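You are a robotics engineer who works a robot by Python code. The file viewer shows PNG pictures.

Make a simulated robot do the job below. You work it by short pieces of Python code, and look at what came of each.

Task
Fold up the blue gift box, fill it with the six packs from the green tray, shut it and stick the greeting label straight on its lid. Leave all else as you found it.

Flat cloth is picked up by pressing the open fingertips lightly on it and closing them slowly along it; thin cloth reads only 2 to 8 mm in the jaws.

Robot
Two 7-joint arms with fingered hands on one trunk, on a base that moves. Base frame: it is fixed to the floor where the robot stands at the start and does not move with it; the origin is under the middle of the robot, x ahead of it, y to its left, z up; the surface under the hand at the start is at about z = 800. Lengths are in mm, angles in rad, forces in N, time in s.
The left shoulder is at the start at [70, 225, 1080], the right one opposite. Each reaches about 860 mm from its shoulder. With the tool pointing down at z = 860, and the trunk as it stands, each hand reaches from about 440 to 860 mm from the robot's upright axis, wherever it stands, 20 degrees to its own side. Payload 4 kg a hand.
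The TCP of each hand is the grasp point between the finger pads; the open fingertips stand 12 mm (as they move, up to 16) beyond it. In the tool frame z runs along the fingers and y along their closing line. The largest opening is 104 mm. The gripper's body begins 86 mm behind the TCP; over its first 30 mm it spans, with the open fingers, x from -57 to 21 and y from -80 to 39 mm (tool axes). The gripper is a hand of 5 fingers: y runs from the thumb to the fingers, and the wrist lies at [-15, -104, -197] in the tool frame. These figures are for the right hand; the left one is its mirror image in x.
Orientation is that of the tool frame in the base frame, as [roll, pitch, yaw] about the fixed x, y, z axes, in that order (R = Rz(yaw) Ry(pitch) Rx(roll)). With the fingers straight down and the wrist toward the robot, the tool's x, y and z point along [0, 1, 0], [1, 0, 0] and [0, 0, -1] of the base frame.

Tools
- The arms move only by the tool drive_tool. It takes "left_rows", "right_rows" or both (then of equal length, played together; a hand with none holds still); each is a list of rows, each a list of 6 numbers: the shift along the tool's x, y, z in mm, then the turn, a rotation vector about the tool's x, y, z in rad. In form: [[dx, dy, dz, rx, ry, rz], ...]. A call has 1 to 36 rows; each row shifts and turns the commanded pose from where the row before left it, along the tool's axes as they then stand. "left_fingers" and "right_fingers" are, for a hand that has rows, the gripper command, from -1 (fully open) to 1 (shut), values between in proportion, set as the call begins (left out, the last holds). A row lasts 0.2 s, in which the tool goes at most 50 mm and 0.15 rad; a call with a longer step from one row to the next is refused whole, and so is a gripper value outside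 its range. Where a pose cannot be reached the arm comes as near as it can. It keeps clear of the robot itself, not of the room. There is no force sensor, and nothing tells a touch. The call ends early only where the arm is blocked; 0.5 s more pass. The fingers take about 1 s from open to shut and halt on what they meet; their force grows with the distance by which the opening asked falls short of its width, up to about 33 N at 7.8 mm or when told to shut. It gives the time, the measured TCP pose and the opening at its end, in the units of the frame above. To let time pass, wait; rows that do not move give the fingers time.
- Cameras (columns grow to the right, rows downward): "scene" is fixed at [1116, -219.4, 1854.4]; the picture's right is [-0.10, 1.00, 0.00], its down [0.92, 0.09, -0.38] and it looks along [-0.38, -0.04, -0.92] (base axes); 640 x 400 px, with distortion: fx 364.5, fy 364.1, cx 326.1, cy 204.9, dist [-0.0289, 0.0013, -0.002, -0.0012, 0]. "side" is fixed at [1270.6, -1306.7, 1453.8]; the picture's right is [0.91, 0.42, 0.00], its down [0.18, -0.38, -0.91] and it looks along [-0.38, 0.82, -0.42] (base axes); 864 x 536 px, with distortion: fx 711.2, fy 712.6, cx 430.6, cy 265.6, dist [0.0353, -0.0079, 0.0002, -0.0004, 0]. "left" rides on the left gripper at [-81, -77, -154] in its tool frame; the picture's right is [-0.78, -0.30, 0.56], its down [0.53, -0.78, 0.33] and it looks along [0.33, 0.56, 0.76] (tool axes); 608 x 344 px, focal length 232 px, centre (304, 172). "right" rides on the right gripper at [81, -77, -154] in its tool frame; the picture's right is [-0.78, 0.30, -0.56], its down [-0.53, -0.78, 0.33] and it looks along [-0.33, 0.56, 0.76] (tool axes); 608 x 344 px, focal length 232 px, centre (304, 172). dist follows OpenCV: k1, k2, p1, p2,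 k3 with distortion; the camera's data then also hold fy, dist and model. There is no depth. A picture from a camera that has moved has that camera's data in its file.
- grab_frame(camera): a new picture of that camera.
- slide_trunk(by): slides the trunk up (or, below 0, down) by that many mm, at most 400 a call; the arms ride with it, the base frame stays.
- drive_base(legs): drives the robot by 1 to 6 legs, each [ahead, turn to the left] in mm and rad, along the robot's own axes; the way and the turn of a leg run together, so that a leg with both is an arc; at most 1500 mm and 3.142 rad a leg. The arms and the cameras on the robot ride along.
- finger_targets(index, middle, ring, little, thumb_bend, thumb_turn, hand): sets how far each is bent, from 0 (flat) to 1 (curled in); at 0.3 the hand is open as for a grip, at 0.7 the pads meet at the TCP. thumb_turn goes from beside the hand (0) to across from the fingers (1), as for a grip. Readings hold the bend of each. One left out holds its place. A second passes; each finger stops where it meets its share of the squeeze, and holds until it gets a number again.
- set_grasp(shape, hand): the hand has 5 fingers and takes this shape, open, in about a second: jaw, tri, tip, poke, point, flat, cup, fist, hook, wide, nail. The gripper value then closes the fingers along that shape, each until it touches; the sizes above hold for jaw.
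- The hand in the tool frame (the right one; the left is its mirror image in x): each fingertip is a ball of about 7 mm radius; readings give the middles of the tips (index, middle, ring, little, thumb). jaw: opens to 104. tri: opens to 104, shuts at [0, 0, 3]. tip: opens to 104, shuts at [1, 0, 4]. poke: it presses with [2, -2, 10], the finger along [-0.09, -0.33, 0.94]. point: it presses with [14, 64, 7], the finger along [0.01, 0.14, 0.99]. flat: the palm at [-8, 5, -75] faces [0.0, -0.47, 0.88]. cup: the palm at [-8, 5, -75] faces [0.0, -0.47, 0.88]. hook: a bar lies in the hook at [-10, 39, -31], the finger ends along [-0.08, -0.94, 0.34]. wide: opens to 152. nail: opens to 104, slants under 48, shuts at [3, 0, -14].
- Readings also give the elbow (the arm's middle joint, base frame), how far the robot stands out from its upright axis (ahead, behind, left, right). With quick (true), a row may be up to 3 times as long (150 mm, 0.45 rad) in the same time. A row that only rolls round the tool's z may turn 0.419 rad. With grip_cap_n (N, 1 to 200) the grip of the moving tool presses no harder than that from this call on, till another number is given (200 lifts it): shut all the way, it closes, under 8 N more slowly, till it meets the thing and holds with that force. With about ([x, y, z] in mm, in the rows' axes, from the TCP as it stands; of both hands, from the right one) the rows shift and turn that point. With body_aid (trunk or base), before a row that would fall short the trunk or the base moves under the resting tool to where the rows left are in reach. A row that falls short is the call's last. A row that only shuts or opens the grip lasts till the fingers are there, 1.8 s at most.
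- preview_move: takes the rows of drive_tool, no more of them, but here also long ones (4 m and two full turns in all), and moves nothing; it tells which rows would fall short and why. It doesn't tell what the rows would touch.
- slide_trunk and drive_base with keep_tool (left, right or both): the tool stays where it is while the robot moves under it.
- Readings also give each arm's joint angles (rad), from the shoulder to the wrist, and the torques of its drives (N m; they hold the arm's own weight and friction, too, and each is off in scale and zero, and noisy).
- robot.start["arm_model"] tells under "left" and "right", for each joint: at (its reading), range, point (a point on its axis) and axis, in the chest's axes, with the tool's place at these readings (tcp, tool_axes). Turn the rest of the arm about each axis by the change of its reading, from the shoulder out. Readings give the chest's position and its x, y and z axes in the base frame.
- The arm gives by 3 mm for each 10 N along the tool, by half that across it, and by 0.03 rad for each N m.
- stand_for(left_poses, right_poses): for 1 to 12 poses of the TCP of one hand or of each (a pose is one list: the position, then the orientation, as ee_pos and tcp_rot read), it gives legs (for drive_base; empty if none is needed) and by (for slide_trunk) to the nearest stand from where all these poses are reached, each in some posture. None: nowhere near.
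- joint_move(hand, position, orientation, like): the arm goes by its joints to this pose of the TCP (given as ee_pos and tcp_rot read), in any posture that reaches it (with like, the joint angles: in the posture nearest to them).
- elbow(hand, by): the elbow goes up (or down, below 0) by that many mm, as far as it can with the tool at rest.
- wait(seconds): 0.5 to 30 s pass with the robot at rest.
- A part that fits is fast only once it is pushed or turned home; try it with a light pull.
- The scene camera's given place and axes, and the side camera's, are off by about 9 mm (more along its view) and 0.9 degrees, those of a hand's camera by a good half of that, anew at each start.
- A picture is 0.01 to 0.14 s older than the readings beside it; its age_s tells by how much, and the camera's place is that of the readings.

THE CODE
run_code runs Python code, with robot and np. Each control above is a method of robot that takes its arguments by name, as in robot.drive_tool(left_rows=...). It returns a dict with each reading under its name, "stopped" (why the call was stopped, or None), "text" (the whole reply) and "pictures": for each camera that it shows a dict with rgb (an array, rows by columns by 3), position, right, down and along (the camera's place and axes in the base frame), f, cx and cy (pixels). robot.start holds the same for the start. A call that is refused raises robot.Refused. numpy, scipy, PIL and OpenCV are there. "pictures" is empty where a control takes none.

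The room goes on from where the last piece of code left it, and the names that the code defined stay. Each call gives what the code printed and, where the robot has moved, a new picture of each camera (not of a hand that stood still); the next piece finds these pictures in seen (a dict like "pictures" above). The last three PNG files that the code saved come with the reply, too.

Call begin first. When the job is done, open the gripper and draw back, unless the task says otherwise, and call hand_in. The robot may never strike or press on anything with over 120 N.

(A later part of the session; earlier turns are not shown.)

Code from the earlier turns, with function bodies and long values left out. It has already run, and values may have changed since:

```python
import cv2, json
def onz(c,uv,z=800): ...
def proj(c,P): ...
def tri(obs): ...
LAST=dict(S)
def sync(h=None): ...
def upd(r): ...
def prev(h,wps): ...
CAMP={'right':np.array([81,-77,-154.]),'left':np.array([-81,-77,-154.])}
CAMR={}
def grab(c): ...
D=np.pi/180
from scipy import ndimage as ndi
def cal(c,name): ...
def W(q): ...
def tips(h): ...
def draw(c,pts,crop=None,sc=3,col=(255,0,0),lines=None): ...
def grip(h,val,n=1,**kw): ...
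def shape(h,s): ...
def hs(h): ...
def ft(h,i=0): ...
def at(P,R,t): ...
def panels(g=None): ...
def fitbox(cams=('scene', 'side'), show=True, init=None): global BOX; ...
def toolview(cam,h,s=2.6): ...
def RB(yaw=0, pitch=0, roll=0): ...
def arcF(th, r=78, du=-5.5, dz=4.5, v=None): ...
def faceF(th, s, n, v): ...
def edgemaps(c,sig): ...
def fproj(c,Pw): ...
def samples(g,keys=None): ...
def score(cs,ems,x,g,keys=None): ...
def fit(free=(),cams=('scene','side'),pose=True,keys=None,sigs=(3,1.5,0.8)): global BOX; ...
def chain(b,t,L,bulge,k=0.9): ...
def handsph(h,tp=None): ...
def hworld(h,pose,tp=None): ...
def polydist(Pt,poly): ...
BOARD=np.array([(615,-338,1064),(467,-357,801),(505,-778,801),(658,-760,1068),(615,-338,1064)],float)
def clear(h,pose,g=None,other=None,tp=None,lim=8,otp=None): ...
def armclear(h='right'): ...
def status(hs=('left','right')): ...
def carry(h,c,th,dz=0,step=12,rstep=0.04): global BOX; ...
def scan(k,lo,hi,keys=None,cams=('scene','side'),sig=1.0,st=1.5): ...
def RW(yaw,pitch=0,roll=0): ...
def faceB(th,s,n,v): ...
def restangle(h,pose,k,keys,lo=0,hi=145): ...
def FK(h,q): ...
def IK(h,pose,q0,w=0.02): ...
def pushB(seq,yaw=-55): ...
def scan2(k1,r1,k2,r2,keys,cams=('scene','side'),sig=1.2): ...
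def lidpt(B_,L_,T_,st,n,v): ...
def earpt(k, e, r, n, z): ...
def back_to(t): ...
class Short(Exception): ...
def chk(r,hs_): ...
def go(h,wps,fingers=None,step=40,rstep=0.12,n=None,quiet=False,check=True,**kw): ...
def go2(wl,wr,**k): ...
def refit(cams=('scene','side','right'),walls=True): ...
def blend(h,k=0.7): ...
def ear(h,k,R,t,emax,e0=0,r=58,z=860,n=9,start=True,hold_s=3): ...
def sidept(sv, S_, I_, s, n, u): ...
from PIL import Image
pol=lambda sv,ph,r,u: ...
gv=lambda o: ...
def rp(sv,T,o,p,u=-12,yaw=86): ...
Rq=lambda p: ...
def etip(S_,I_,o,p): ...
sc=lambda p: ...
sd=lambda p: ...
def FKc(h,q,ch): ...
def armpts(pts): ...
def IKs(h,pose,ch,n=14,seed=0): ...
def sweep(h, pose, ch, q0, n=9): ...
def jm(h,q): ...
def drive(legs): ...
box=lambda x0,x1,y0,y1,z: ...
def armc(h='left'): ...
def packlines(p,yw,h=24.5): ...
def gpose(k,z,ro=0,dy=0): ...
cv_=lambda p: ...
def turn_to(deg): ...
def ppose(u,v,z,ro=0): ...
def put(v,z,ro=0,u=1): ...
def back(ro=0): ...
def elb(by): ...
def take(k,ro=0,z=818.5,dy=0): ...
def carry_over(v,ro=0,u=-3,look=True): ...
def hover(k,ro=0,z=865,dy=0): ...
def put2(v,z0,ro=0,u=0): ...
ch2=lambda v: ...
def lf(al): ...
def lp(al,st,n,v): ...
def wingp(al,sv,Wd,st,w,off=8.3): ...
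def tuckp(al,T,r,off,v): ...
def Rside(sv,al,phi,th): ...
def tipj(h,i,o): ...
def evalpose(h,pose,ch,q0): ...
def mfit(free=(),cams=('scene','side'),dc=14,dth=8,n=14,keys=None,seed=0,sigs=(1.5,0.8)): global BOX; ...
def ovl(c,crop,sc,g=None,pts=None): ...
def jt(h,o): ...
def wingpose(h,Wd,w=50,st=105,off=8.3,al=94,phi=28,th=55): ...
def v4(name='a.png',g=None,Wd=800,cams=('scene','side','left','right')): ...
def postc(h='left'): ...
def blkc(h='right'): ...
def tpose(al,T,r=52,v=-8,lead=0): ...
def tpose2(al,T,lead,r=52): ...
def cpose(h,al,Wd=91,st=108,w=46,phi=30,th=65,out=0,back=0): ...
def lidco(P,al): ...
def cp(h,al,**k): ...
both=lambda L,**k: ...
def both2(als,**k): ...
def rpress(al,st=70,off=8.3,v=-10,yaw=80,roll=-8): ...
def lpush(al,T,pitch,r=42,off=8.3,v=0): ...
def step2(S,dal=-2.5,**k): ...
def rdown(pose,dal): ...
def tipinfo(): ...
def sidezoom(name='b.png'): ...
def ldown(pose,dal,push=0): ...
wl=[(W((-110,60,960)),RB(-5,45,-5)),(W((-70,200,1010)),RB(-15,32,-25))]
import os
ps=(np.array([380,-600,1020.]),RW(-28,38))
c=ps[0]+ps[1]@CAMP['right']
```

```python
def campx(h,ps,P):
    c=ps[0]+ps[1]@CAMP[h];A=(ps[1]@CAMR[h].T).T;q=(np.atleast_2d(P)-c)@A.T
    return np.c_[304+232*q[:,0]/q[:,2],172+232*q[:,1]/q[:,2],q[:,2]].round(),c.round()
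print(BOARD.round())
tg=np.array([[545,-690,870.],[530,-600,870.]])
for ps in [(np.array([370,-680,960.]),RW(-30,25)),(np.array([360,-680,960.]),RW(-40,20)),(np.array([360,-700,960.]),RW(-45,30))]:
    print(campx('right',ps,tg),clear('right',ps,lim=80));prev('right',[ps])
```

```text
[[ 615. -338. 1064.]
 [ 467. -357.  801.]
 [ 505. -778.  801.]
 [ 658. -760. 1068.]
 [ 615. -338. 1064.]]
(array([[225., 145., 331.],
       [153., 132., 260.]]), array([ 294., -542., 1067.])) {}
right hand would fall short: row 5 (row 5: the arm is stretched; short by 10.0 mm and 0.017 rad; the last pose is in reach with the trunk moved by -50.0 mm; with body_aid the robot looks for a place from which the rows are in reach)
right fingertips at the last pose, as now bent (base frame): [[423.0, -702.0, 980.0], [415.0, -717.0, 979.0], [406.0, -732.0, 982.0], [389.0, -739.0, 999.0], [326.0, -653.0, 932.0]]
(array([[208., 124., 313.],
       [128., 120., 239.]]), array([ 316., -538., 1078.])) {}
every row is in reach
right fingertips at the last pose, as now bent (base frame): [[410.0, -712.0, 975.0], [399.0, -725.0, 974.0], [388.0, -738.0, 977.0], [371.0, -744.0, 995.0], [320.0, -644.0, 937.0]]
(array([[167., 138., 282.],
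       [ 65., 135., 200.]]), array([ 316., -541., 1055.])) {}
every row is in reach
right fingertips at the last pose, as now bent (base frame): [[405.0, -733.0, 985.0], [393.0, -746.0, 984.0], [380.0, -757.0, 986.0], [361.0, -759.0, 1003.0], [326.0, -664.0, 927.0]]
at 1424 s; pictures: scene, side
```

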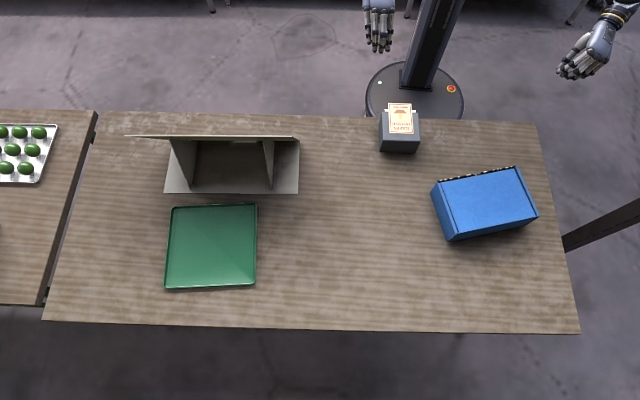

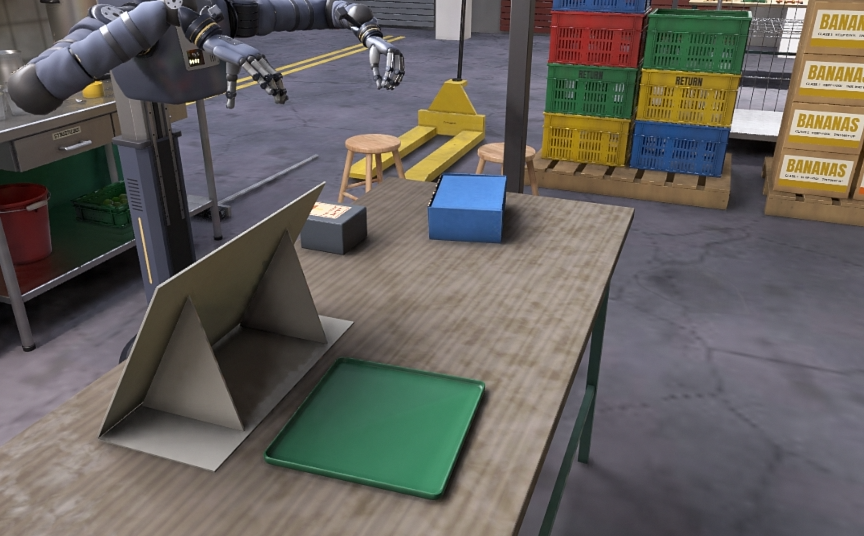

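```python
go('right',[(np.array([340,-380,1060.]),RW(-10,15)),(np.array([355,-675,965.]),RW(-40,21))],step=45)
cr=cal(grab('right'),'right')
def rect(c,o,ex,ey,nx,ny):
    gx,gy=np.meshgrid(np.linspace(0,1,nx),np.linspace(0,1,ny));P=o+gx[...,None]*ex+gy[...,None]*ey
    uv=proj(c,P.reshape(-1,3)).reshape(ny,nx,2).astype(np.float32)
    return cv2.remap(c['rgb'],uv[...,0],uv[...,1],cv2.INTER_CUBIC)
Image.fromarray(rect(cr,BOARD[0],BOARD[3]-BOARD[0],BOARD[1]-BOARD[0],1500,1070)).save('a.png')
```

```text
R [-548.5 -770.1  964.2] err [ 3.7 -1.7 -0.8] [ 0.4  0.3 -0. ] j [ 0.9  1.1 -0.6  0.5  1.2 -0.5 -0.1] elb [   5. -360. 1145.] board 333
at 1427 s; pictures: scene, right, left, side, a.png
```

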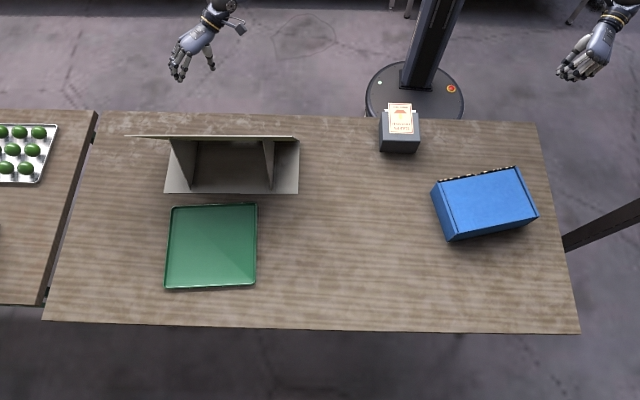

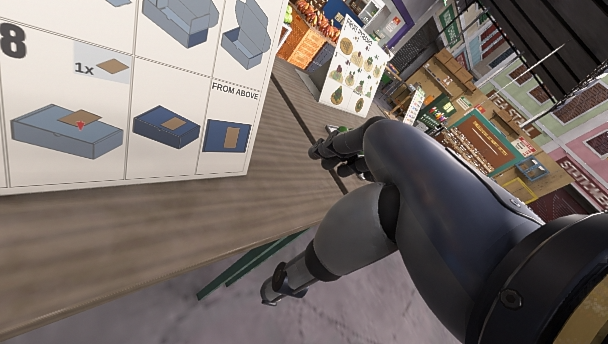

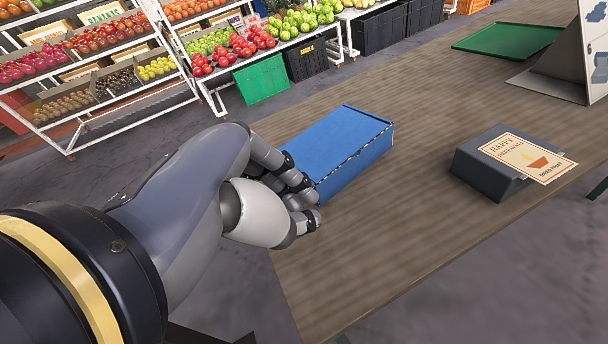

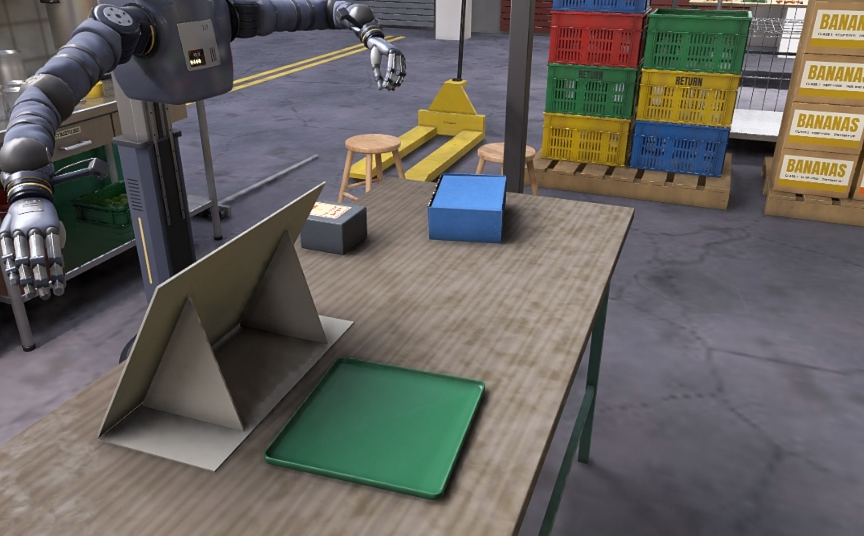

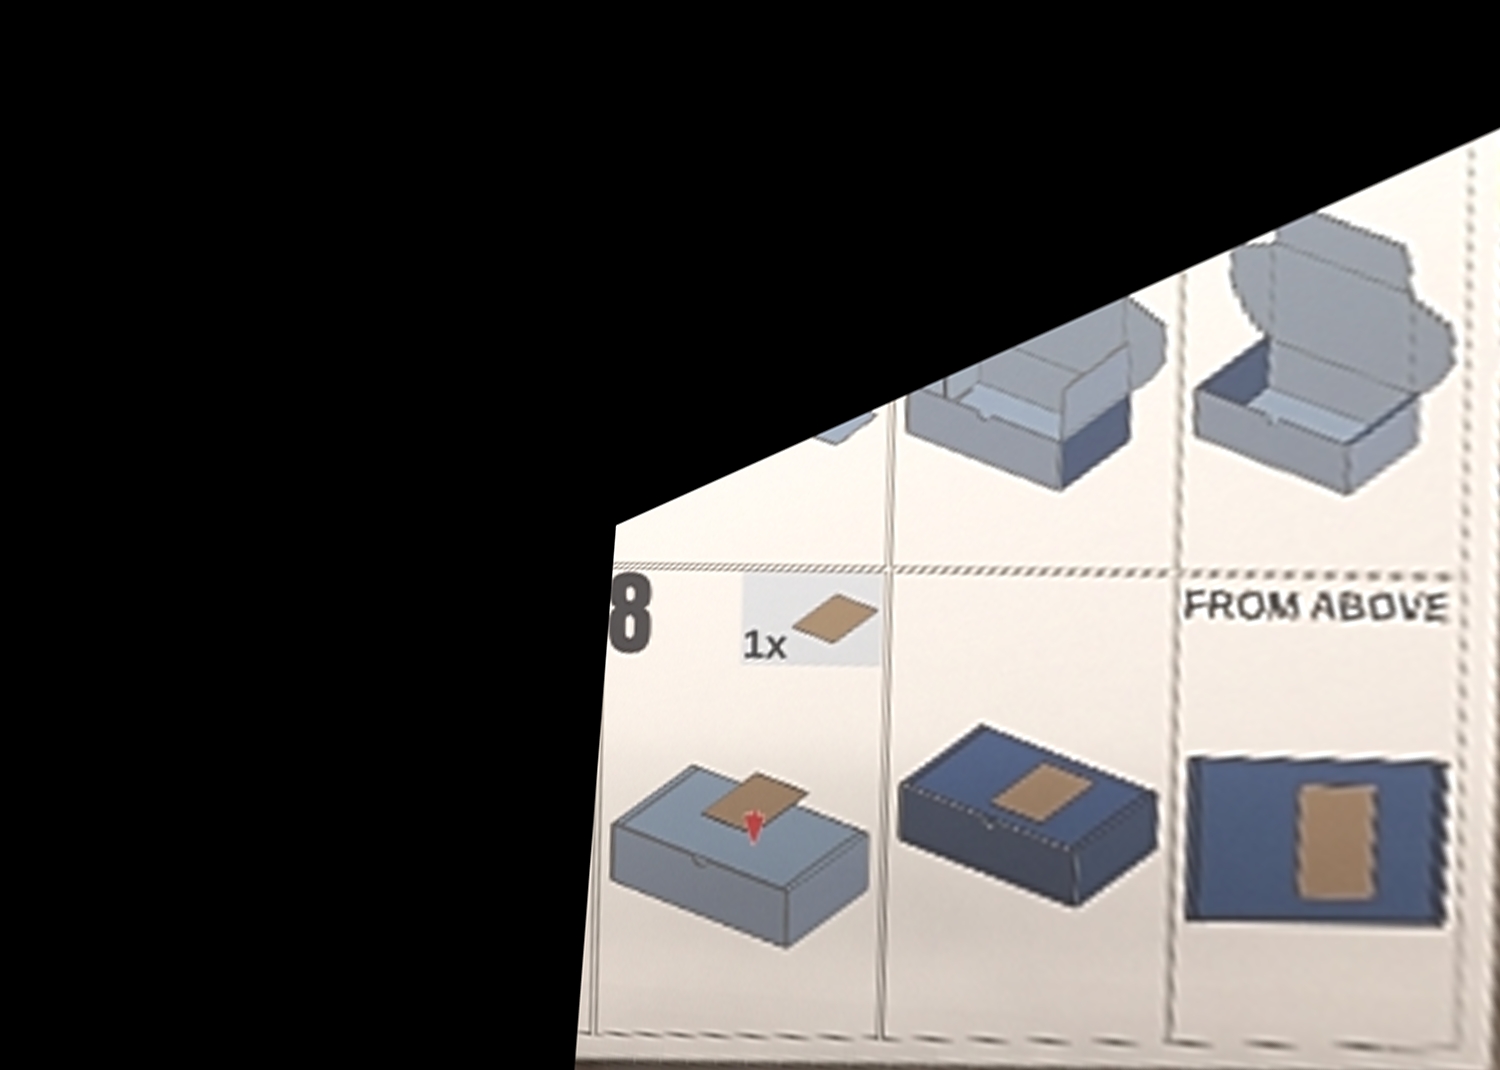

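```python
sync()
ps=(np.array([330,-110,960.]),RW(10,25))
print(campx('right',ps,[[390,-30,877.]]),clear('right',ps,lim=40))
go('right',[(np.array([320,-380,1040.]),RW(-10,18)),ps],step=45)
pl=(np.array([420,130,985.]),RB(-60,15,-10))
print(campx('left',pl,[[390,-30,877.]]),clear('left',pl,lim=40,other=ps))
prev('left',[pl])
cr=cal(grab('right'),'right')
u=proj(cr,[[400,-30,877.]])[0].astype(int);print(u)
Image.fromarray(draw(cr,None,(max(0,u[0]-130),max(0,u[1]-110),u[0]+130,u[1]+110),5)).save('a.png')
```

```text
(array([[213., 180., 262.]]), array([ 183.,  -54., 1067.])) {}
R [-413.8 -220.1  956.3] err [-4.   1.  -3.7] [-0.4  0.1 -0.1] j [ 0.6  1.3 -1.   2.2  0.2 -0.8  1.2] elb [ -54. -380. 1144.] board 409
(array([[426., 156., 293.]]), array([ 298.,  171., 1125.])) {'hands i2-i2': 198}
every row is in reach
left fingertips at the last pose, as now bent (base frame): [[423.0, 120.0, 985.0], [435.0, 131.0, 982.0], [447.0, 144.0, 982.0], [457.0, 156.0, 993.0], [415.0, 135.0, 980.0]]
[217 167]
at 1430 s; pictures: scene, right, side, a.png
```

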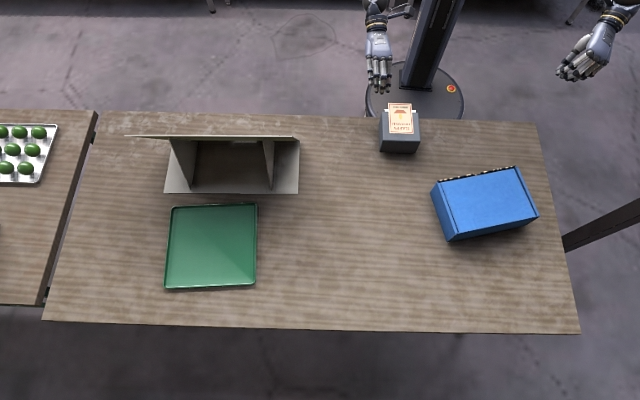

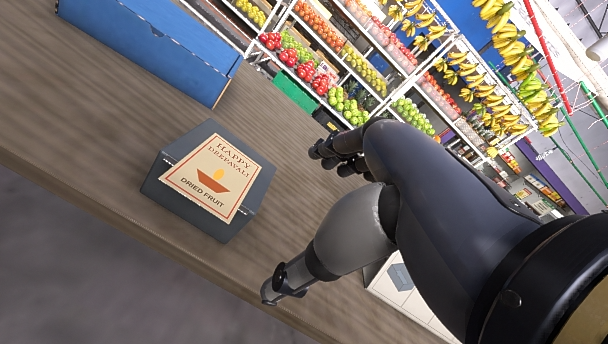

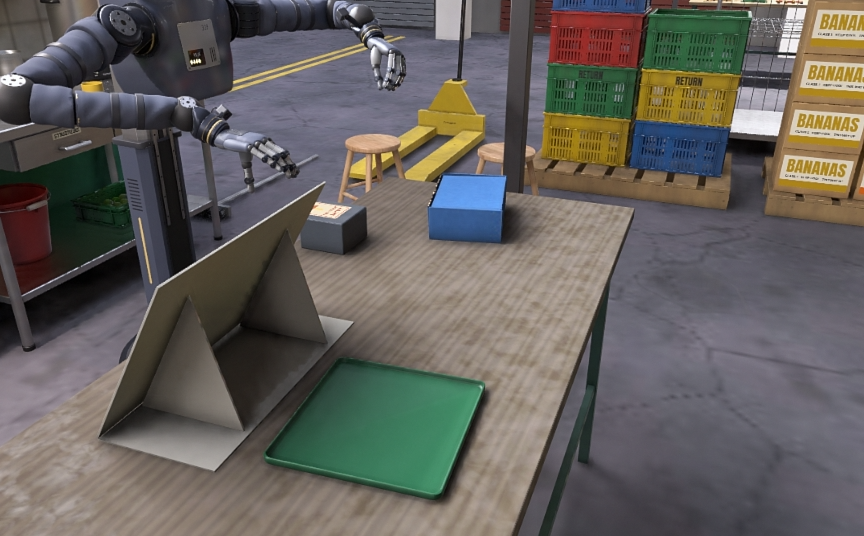

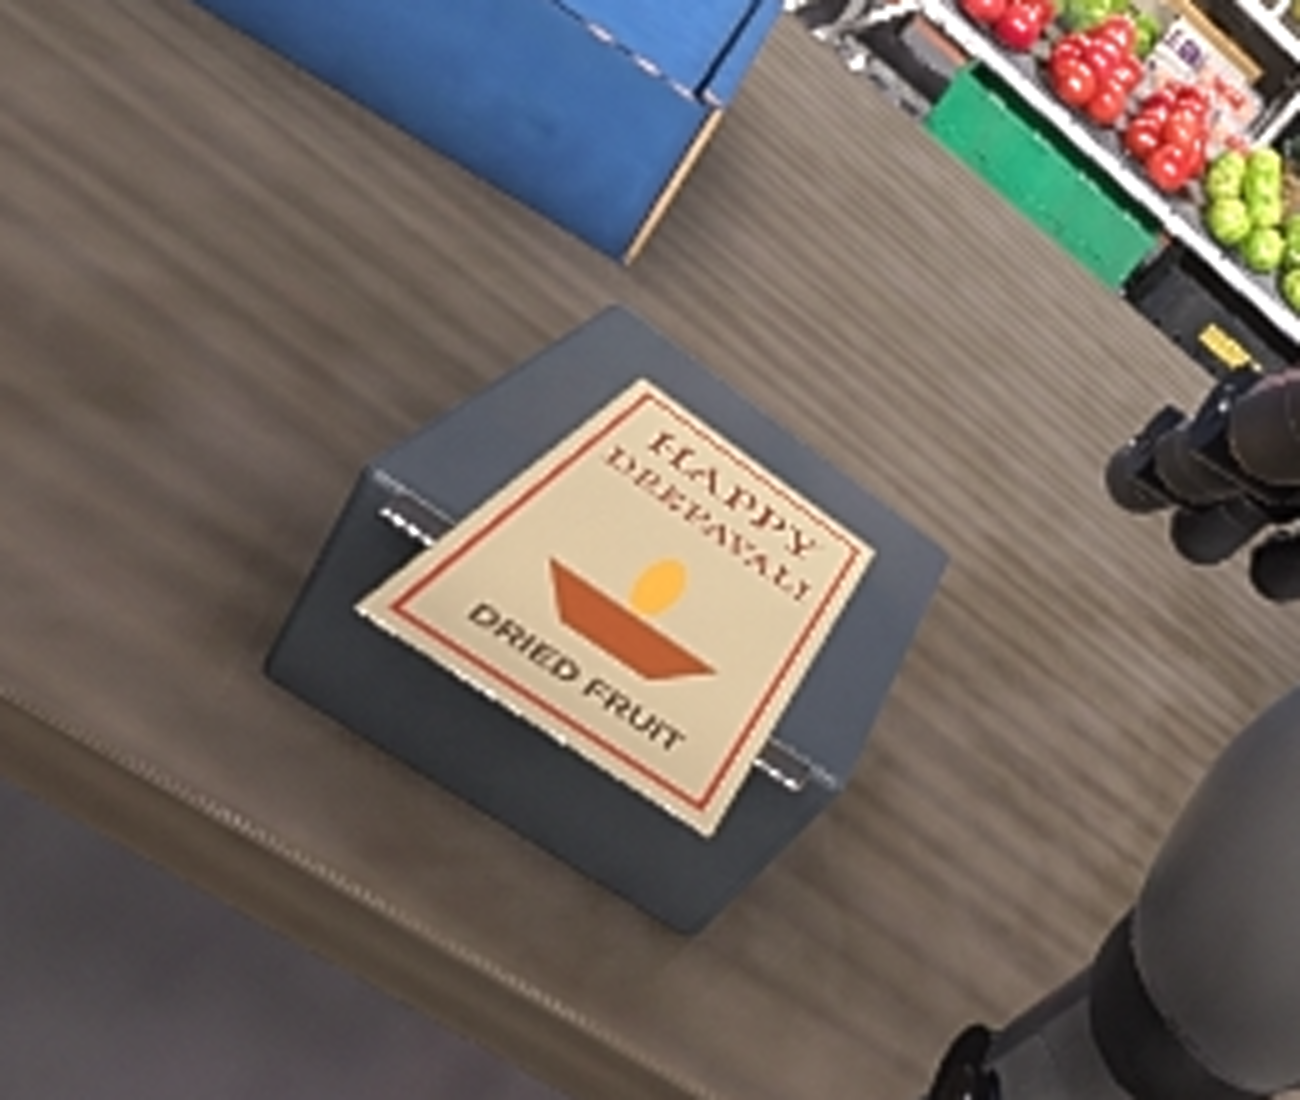

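```python
sync()
go('left',[pl],step=40)
cl=cal(grab('left'),'left');cr=cal(grab('right'),'right')
ul=proj(cl,[[400,-30,877.]])[0].astype(int);print(ul)
CROPL=(ul[0]-110,ul[1]-90,ul[0]+110,ul[1]+90)
Image.fromarray(draw(cl,None,CROPL,6)).save('a.png')
def labcorners(c,guess,dbg=None):
    # refine the four edges of the cream label near projected guesses; returns pixel corners
    im=c['rgb'].astype(float);f=im[...,0]*0.6+im[...,1]*0.4-0.3*im[...,2];uv=proj(c,guess) if np.shape(guess)[1]==3 else np.array(guess,float)
    cen=uv.mean(0);Ls=[]
    for i in range(4):
        a,b=uv[i],uv[(i+1)%4];t=(b-a)/np.linalg.norm(b-a);n=np.array([-t[1],t[0]]);n*=np.sign(n@(a-cen));P=[]
        for s in np.linspace(.12,.88,25):
            d=np.linspace(-2.5,4.5,57);q=a+s*(b-a)+d[:,None]*n
            y=ndi.map_coordinates(f,[q[:,1],q[:,0]],order=1);g_=-np.gradient(ndi.gaussian_filter1d(y,4));k=g_.argmax();P.append(q[k])
        P=np.array(P)
        for it in range(3):
            m=P.mean(0);d_=np.linalg.svd(P-m)[2][0];r=np.abs((P-m)@np.array([-d_[1],d_[0]]));P=P[r<=max(0.35,np.percentile(r,80))]
        m=P.mean(0);d_=np.linalg.svd(P-m)[2][0];nn=np.array([-d_[1],d_[0]]);Ls.append(np.r_[nn,-nn@m])
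    C=[np.cross(Ls[i-1],Ls[i]) for i in range(4)];return np.array([x[:2]/x[2] for x in C])
gr=np.array([(355,609),(709,838),(876,552),(642,377)])/5+(87,57)-0.4
ur=labcorners(cr,gr);print(ur.round(1),onz(cr,ur,877).round(1))
```

```text
L [-252.3  -18.2  985. ] err [0.9 0.1 0. ] [-0.  0.  0.] j [ 1.4  0.5 -1.6  1.5  1.2 -0.6  0.4] elb [ 167.  527. 1171.] 
[416 152]
[[156.1 177.6]
 [227.9 223.7]
 [261.3 166.3]
 [214.6 131.5]] [[337.4  -0.4 877. ]
 [342.5 -77.3 877. ]
 [458.9 -69.5 877. ]
 [454.1   7.4 877. ]]
at 1432 s; pictures: scene, left, side, a.png
```

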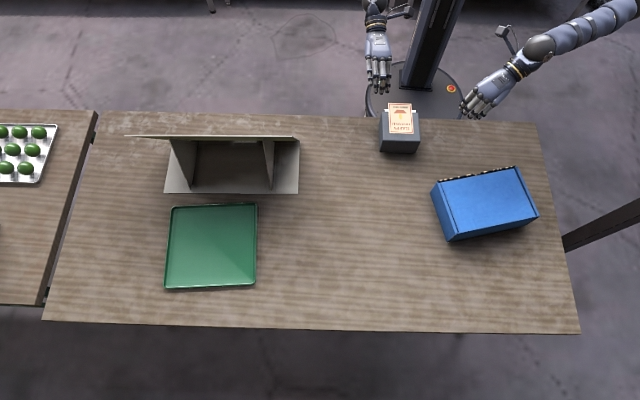

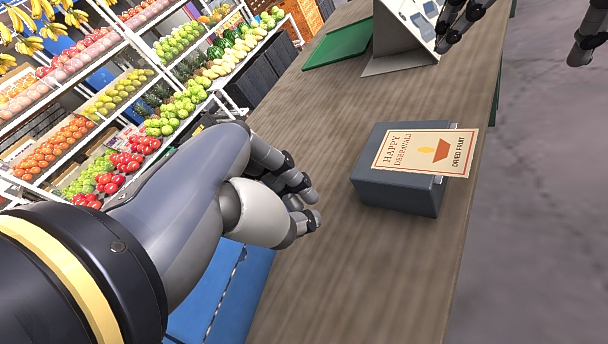

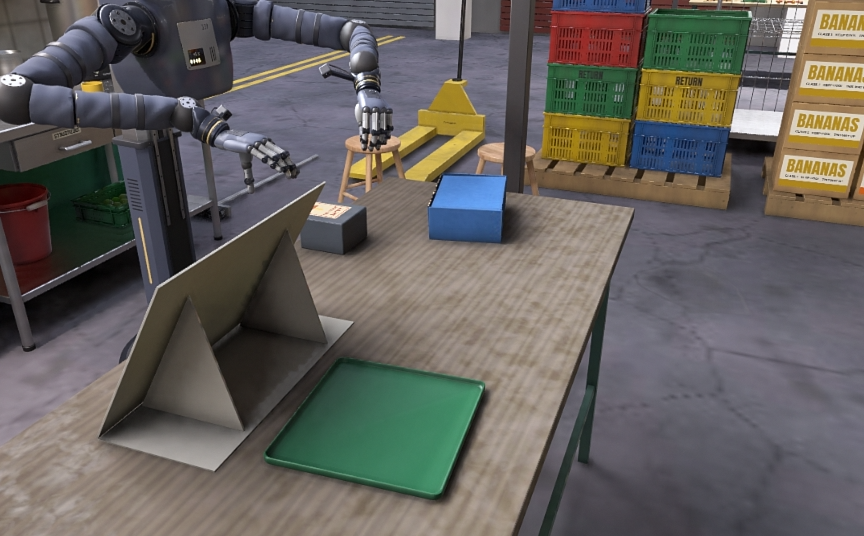

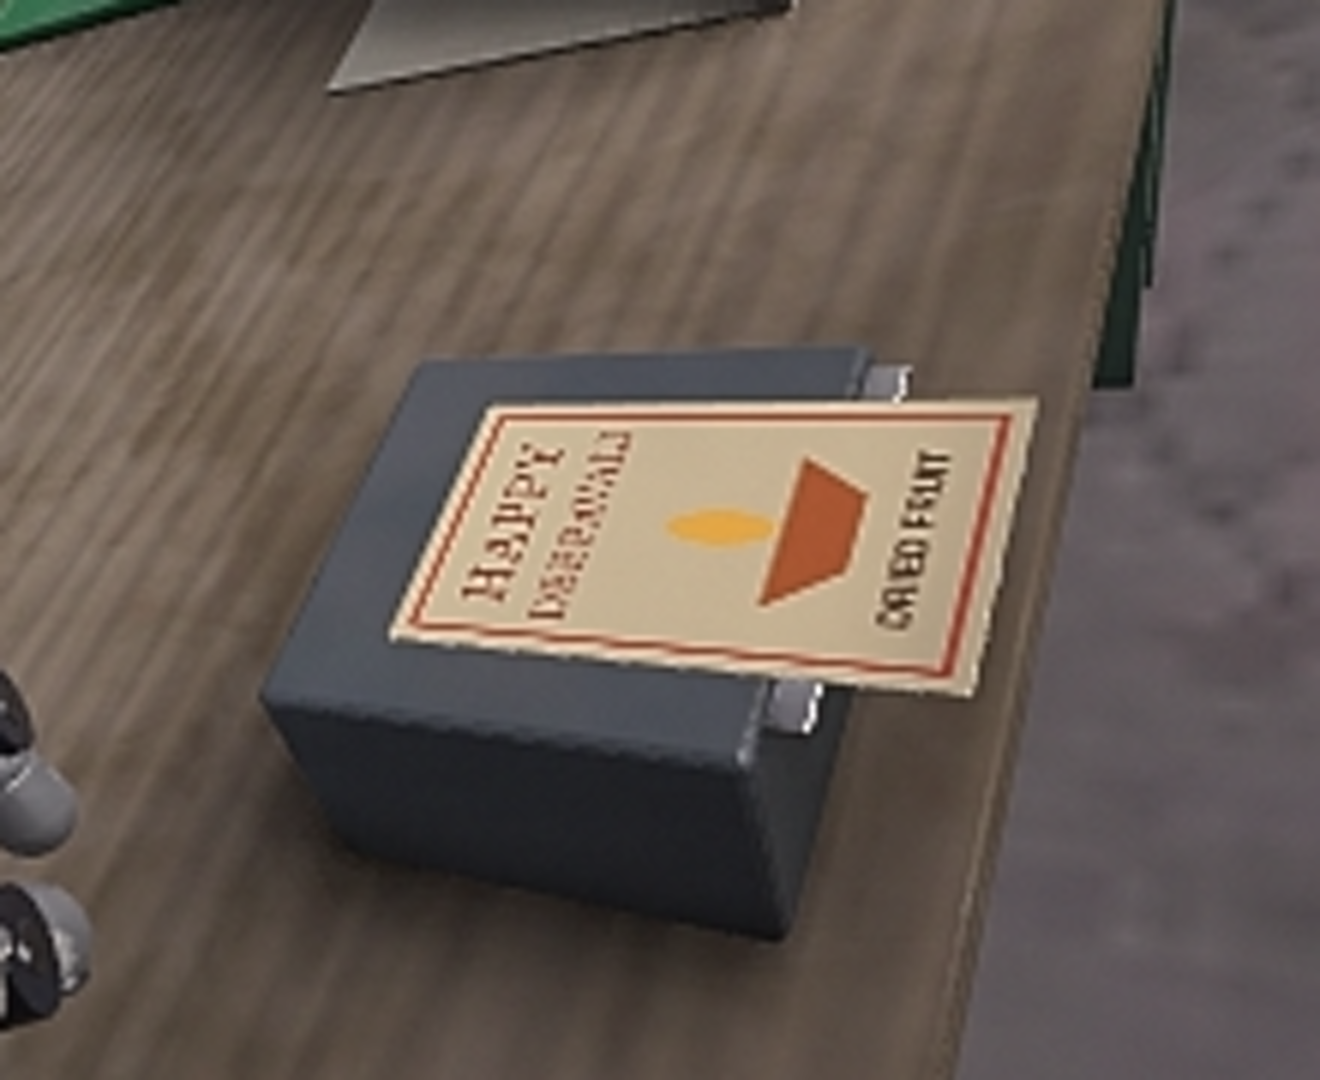

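```python
gl=np.array([(972,697),(1038,399),(490,402),(388,638)])/6+CROPL[:2]-0.42
ul4=labcorners(cl,gl)
cs1=cal(grab('scene'),'scene')
LAB=[]
for i in range(4):
    p,e=tri([(cr,ur[i]),(cl,ul4[i])]);LAB.append(p);print(p.round(1),np.round(e,1))
LAB=np.array(LAB);print('sides',np.linalg.norm(LAB-np.roll(LAB,-1,0),axis=1).round(1))
d=(LAB[2]+LAB[3]-LAB[0]-LAB[1]);print('yaw',np.arctan2(d[1],d[0])/D)
zl=LAB[:,2].mean()
for nm,uv in (('peel L',(810,732)),('peel R',(912,368)),('block NL',(742,768)),('block NR',(866,346))):
    print(nm,onz(cl,[np.array(uv)/6+CROPL[:2]-0.42],zl-1.5).round(1))
print(onz(cs1,labcorners(cs1,LAB),zl).round(1))
```

```text
[337.2  -0.7 877.6] [0.3 0.2]
[342.5 -77.2 876.8] [0.1 0.1]
[455.4 -69.2 879. ] [0.2 0.2]
[450.3   6.7 879.1] [0.3 0.3]
sides [ 76.7 113.2  76.1 113.3]
yaw 3.894915478383659
peel L [[360.3  12.1 876.6]]
peel R [[366.6 -86.2 876.6]]
block NL [[369.1  22.8 876.6]]
block NR [[377.1 -93.1 876.6]]
[[334.9   0.3 878.1]
 [341.7 -77.4 878.1]
 [456.4 -69.4 878.1]
 [454.5   7.7 878.1]]
at 1432 s; pictures: none, as the robot has not moved
```

```python
shape('right','tri');hs('right')
for o in (26,8,3):
    grip('right',gv(o),grip_cap_n=12);upd(robot.wait(seconds=0.5));hs('right')
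grip('right',gv(26));upd(robot.wait(seconds=0.5))
LY=3.9;ex=np.array([np.cos(LY*D),np.sin(LY*D),0]);ey=np.array([-ex[1],ex[0],0])
NE=(LAB[0]+LAB[1])/2
def gpose(d,dz=0,pitch=84): return at(NE+d*ex+(0,0,dz),RW(LY,pitch),np.array([0,0,3.]))
wr=[(np.array([270,-70,930.]),RW(6,55)),gpose(-50),gpose(11)]
prev('right',wr)
q=np.array(LAST['right_joint angles']);ch=(*LAST['chest position'],LAST['robot x, y, heading'][2]/D)
for w in wr:
    q,t,e=evalpose('right',w,ch,q);print(t,q.round(1),e)
```

```text
right tri 102.1 [0.31, 0.3, 0.93, 0.92, 0.3, 0.97] [[9.7, 57.8, 2.8], [-9.0, 59.7, 3.5], [-24.9, -6.6, -53.2], [-37.0, -8.7, -55.7], [0.0, -59.7, 0.8]]
right tri 26.9 [0.6, 0.6, 0.95, 0.96, 0.59, 1.0] [[8.7, 19.8, 3.9], [-8.6, 20.0, 4.3], [-25.3, -6.5, -56.5], [-36.0, -8.4, -62.0], [-0.5, -21.0, 2.9]]
right tri 8.2 [0.66, 0.67, 0.95, 0.96, 0.67, 1.0] [[9.5, 11.1, 3.5], [-8.3, 12.0, 4.7], [-25.3, -6.5, -56.5], [-36.0, -8.4, -62.0], [0.1, -12.6, 3.0]]
right tri 3.1 [0.68, 0.69, 0.95, 0.96, 0.68, 1.0] [[9.0, 9.1, 3.4], [-8.5, 7.5, 4.2], [-25.0, -6.5, -57.3], [-35.6, -8.7, -62.1], [0.3, -9.3, 2.9]]
every row is in reach
right fingertips at the last pose, as now bent (base frame): [[355.0, -29.0, 896.0], [356.0, -47.0, 896.0], [295.0, -67.0, 876.0], [290.0, -78.0, 875.0], [350.0, -38.0, 856.0]]
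e0 brd 459 post 992 blk 242 tab 108 [ 0.2  1.2 -1.2  2.2 -1.2 -1.1  2. ] [ -85. -359. 1080.]
e0 brd 429 post 946 blk 201 tab -56 [ 0.3  0.8 -1.3  1.6 -1.8 -1.5  2.4] [ -52. -279.  983.]
e0 brd 385 post 916 blk 140 tab -56 [ 0.4  0.7 -1.3  1.4 -1.8 -1.4  2.5] [ -21. -258.  978.]
at 1440 s; pictures: scene, right, side
```

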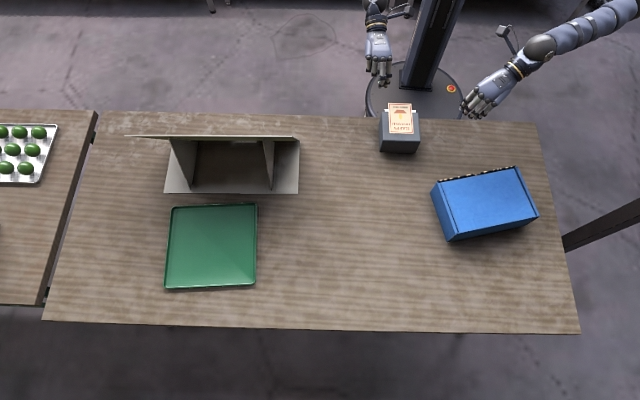

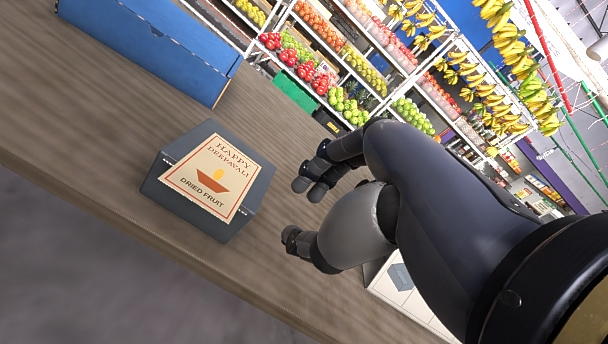

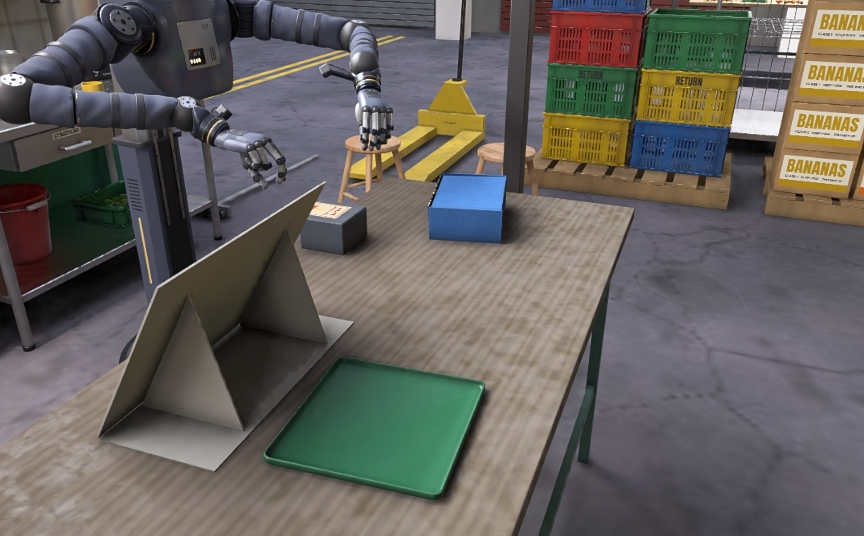

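```python
go('right',wr[:2],step=30)
upd(robot.wait(seconds=0.5));sync('right')
go('right',[gpose(-22)],step=10)
def labco(P): q=np.atleast_2d(P)-NE;return np.c_[q@ex,q@ey,q[:,2]]
print(labco(tips('right')).round(1).tolist())
cl=cal(grab('left'),'left');cr=cal(grab('right'),'right')
LP=np.vstack([LAB,LAB[:1]])
u=proj(cl,[NE])[0].astype(int)
Image.fromarray(draw(cl,tips('right'),(u[0]-130,max(0,u[1]-90),min(608,u[0]+130),u[1]+80),5,lines=[LP])).save('a.png')
Image.fromarray(draw(cr,tips('right'),(130,60,430,300),4,lines=[LP])).save('b.png')
```

```text
R [-429.1 -144.7  876.1] err [ 2.  -0.7 -1.4] [ 0.3 -0.4 -0.1] j [ 0.1  0.7 -1.   1.6 -2.  -1.3  2.4] elb [ -89. -262.  961.] board 428
R [-403.4 -150.8  878.1] err [ 0.4 -0.4  0.6] [-0.1 -0.  -0. ] j [ 0.1  0.7 -1.   1.5 -2.  -1.3  2.5] elb [ -77. -257.  959.] board 408
[[-18.5, 8.4, 20.4], [-19.4, -8.9, 20.4], [-82.2, -25.2, 0.4], [-87.2, -35.8, -1.2], [-24.1, -0.5, -19.6]]
at 1444 s; pictures: scene, right, side, a.png, b.png
```

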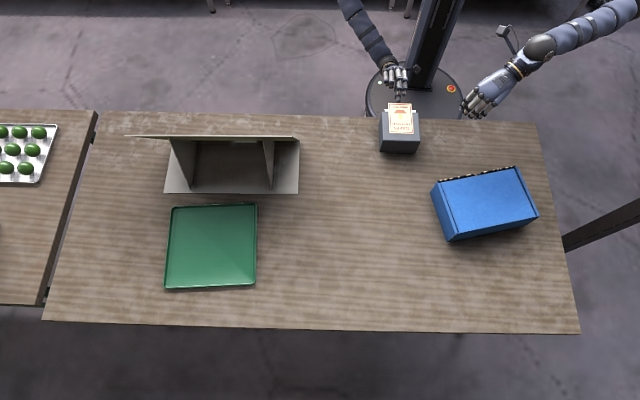

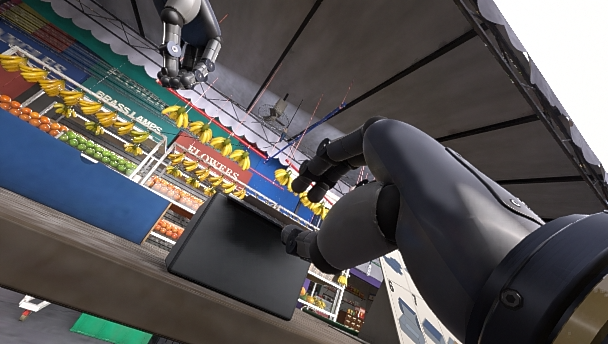

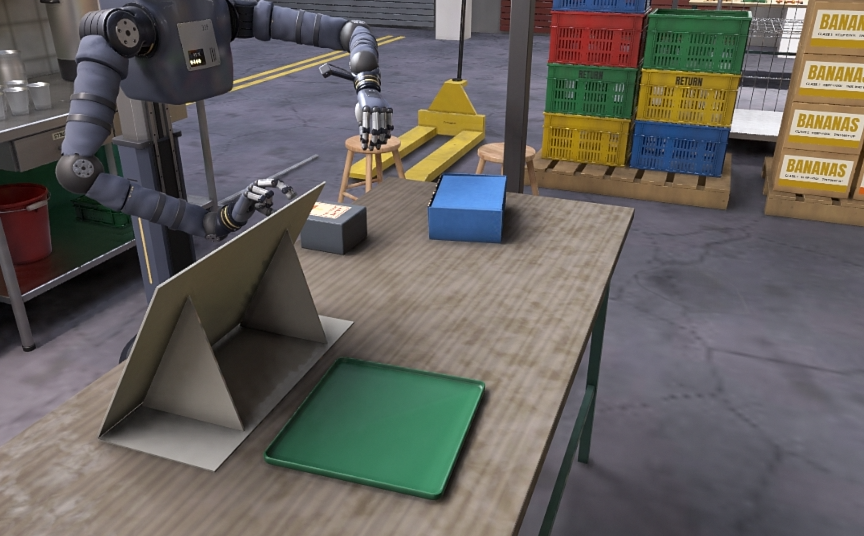

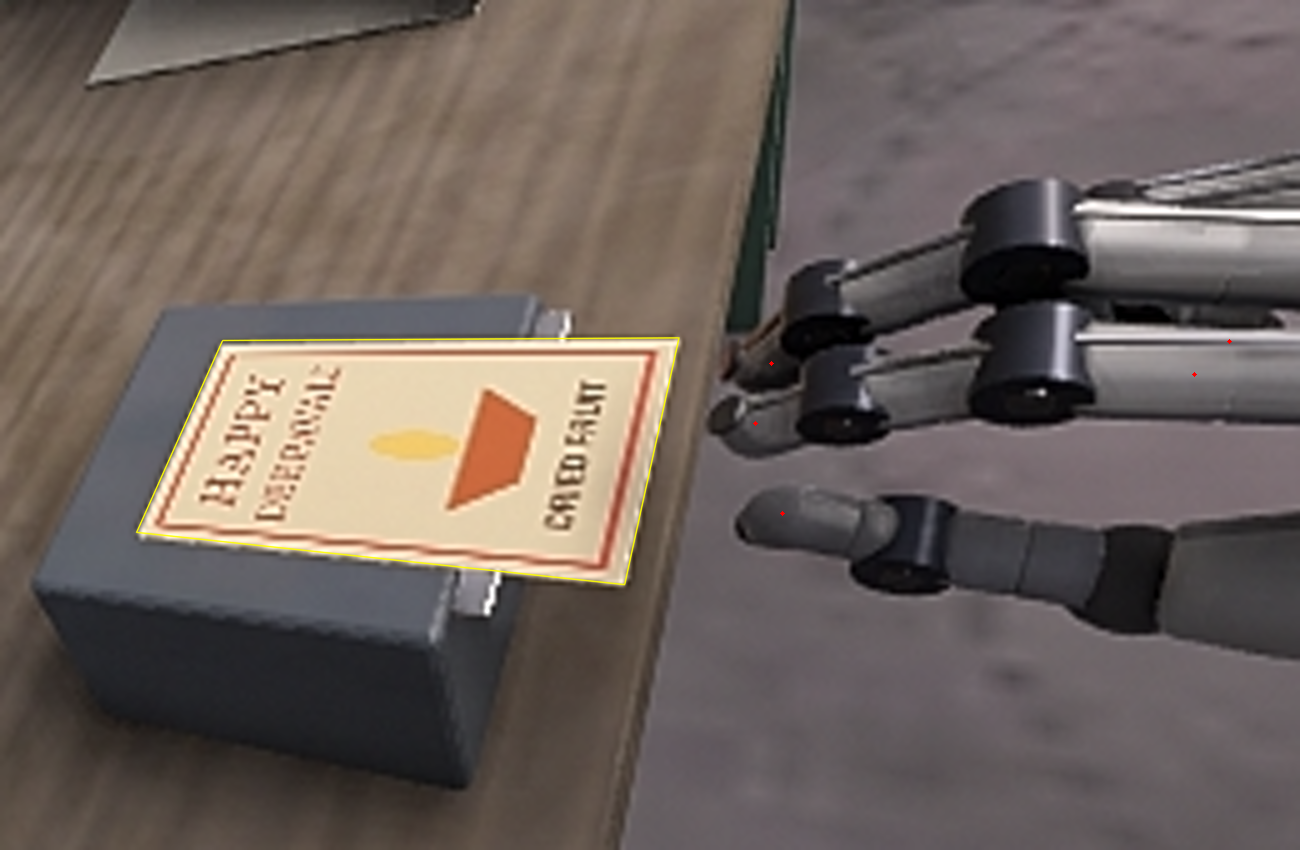

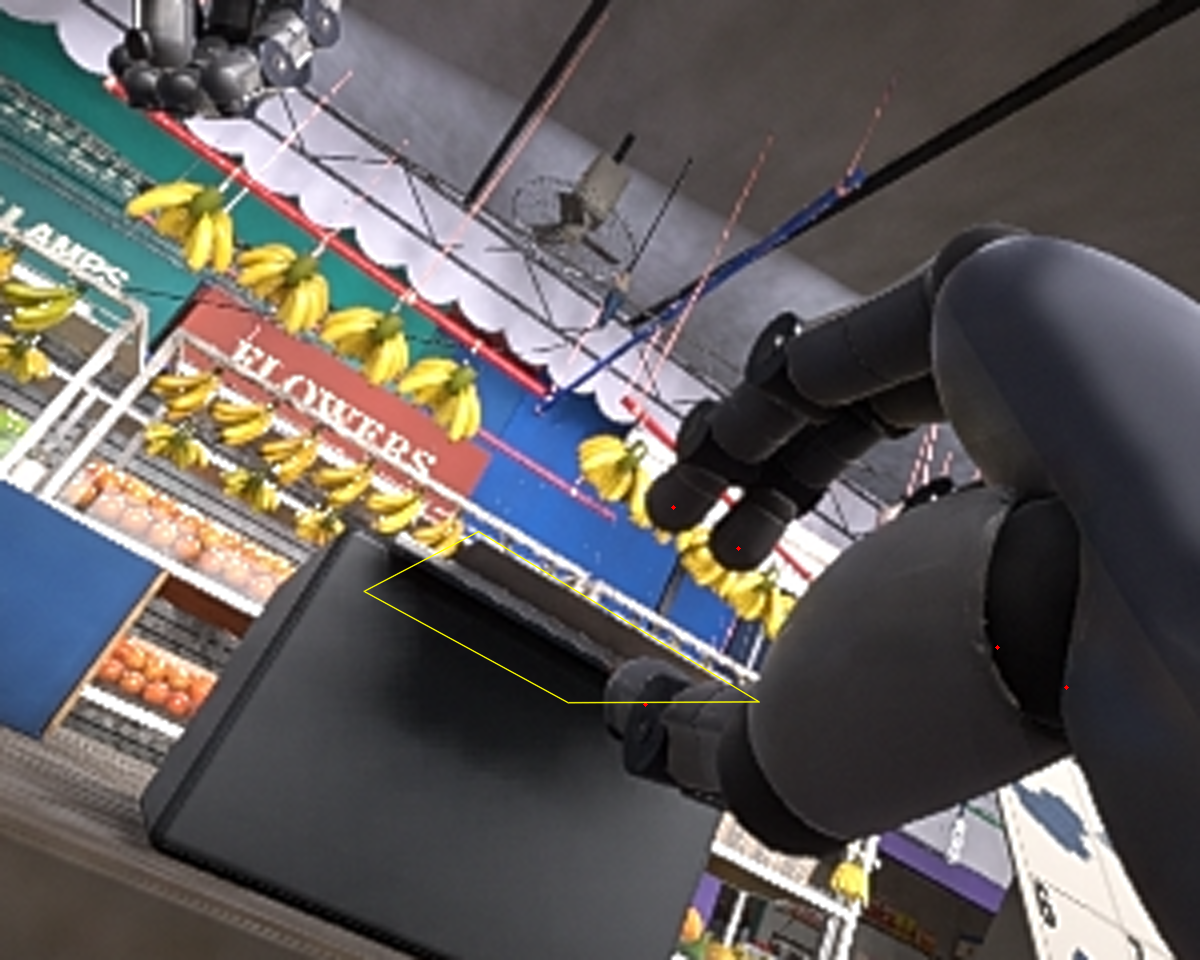

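```python
go('right',[gpose(12,dz=-0.5)],step=8)
grip('right',gv(8),grip_cap_n=10);upd(robot.wait(seconds=0.5));print(labco(tips('right')).round(1).tolist())
grip('right',1,grip_cap_n=10);upd(robot.wait(seconds=0.5));hs('right');status(['right']);print(labco(tips('right')).round(1).tolist())
def labview(LPs=None,c0=None):
    cl=cal(grab('left'),'left');cr=cal(grab('right'),'right');LPs=LPs or [LP]
    u=proj(cl,[np.mean(LPs[0][:4],0) if c0 is None else c0])[0].astype(int);x0=min(max(0,u[0]-110),608-220);y0=min(max(0,u[1]-80),344-160)
    Image.fromarray(np.hstack([draw(cl,None,(x0,y0,x0+220,y0+160),4,lines=LPs),draw(cr,None,(170,120,390,280),4,lines=LPs)])).save('a.png')
labview()
```

```text
R [-370.7 -157.3  877.4] err [0.  0.9 0.4] [-0.1  0.   0.1] j [ 0.2  0.6 -1.   1.5 -1.9 -1.2  2.5] elb [ -53. -242.  956.] board 385
[[13.7, 10.6, 11.1], [13.5, -8.7, 11.3], [-46.5, -24.2, -1.8], [-52.3, -36.3, -1.3], [9.7, 0.9, -11.9]]
right tri 0.0 [0.7, 0.7, 0.99, 1.0, 0.7, 1.0] [[6.7, 4.9, 4.1], [-7.7, 4.9, 4.4], [-25.0, -8.5, -61.5], [-36.6, -7.9, -67.5], [0.0, -6.6, 2.8]]
R [-370.9 -157.3  877.4] err [-0.2  0.9  0.4] [-0.1  0.   0.2] j [ 0.2  0.6 -1.   1.5 -1.9 -1.2  2.5] elb [ -53. -242.  956.] board 384
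[[13.2, 7.6, 4.7], [13.6, -6.8, 4.6], [-53.3, -24.4, -1.7], [-59.2, -36.0, -0.5], [10.7, 0.9, -6.6]]
at 1449 s; pictures: scene, right, side, a.png
```

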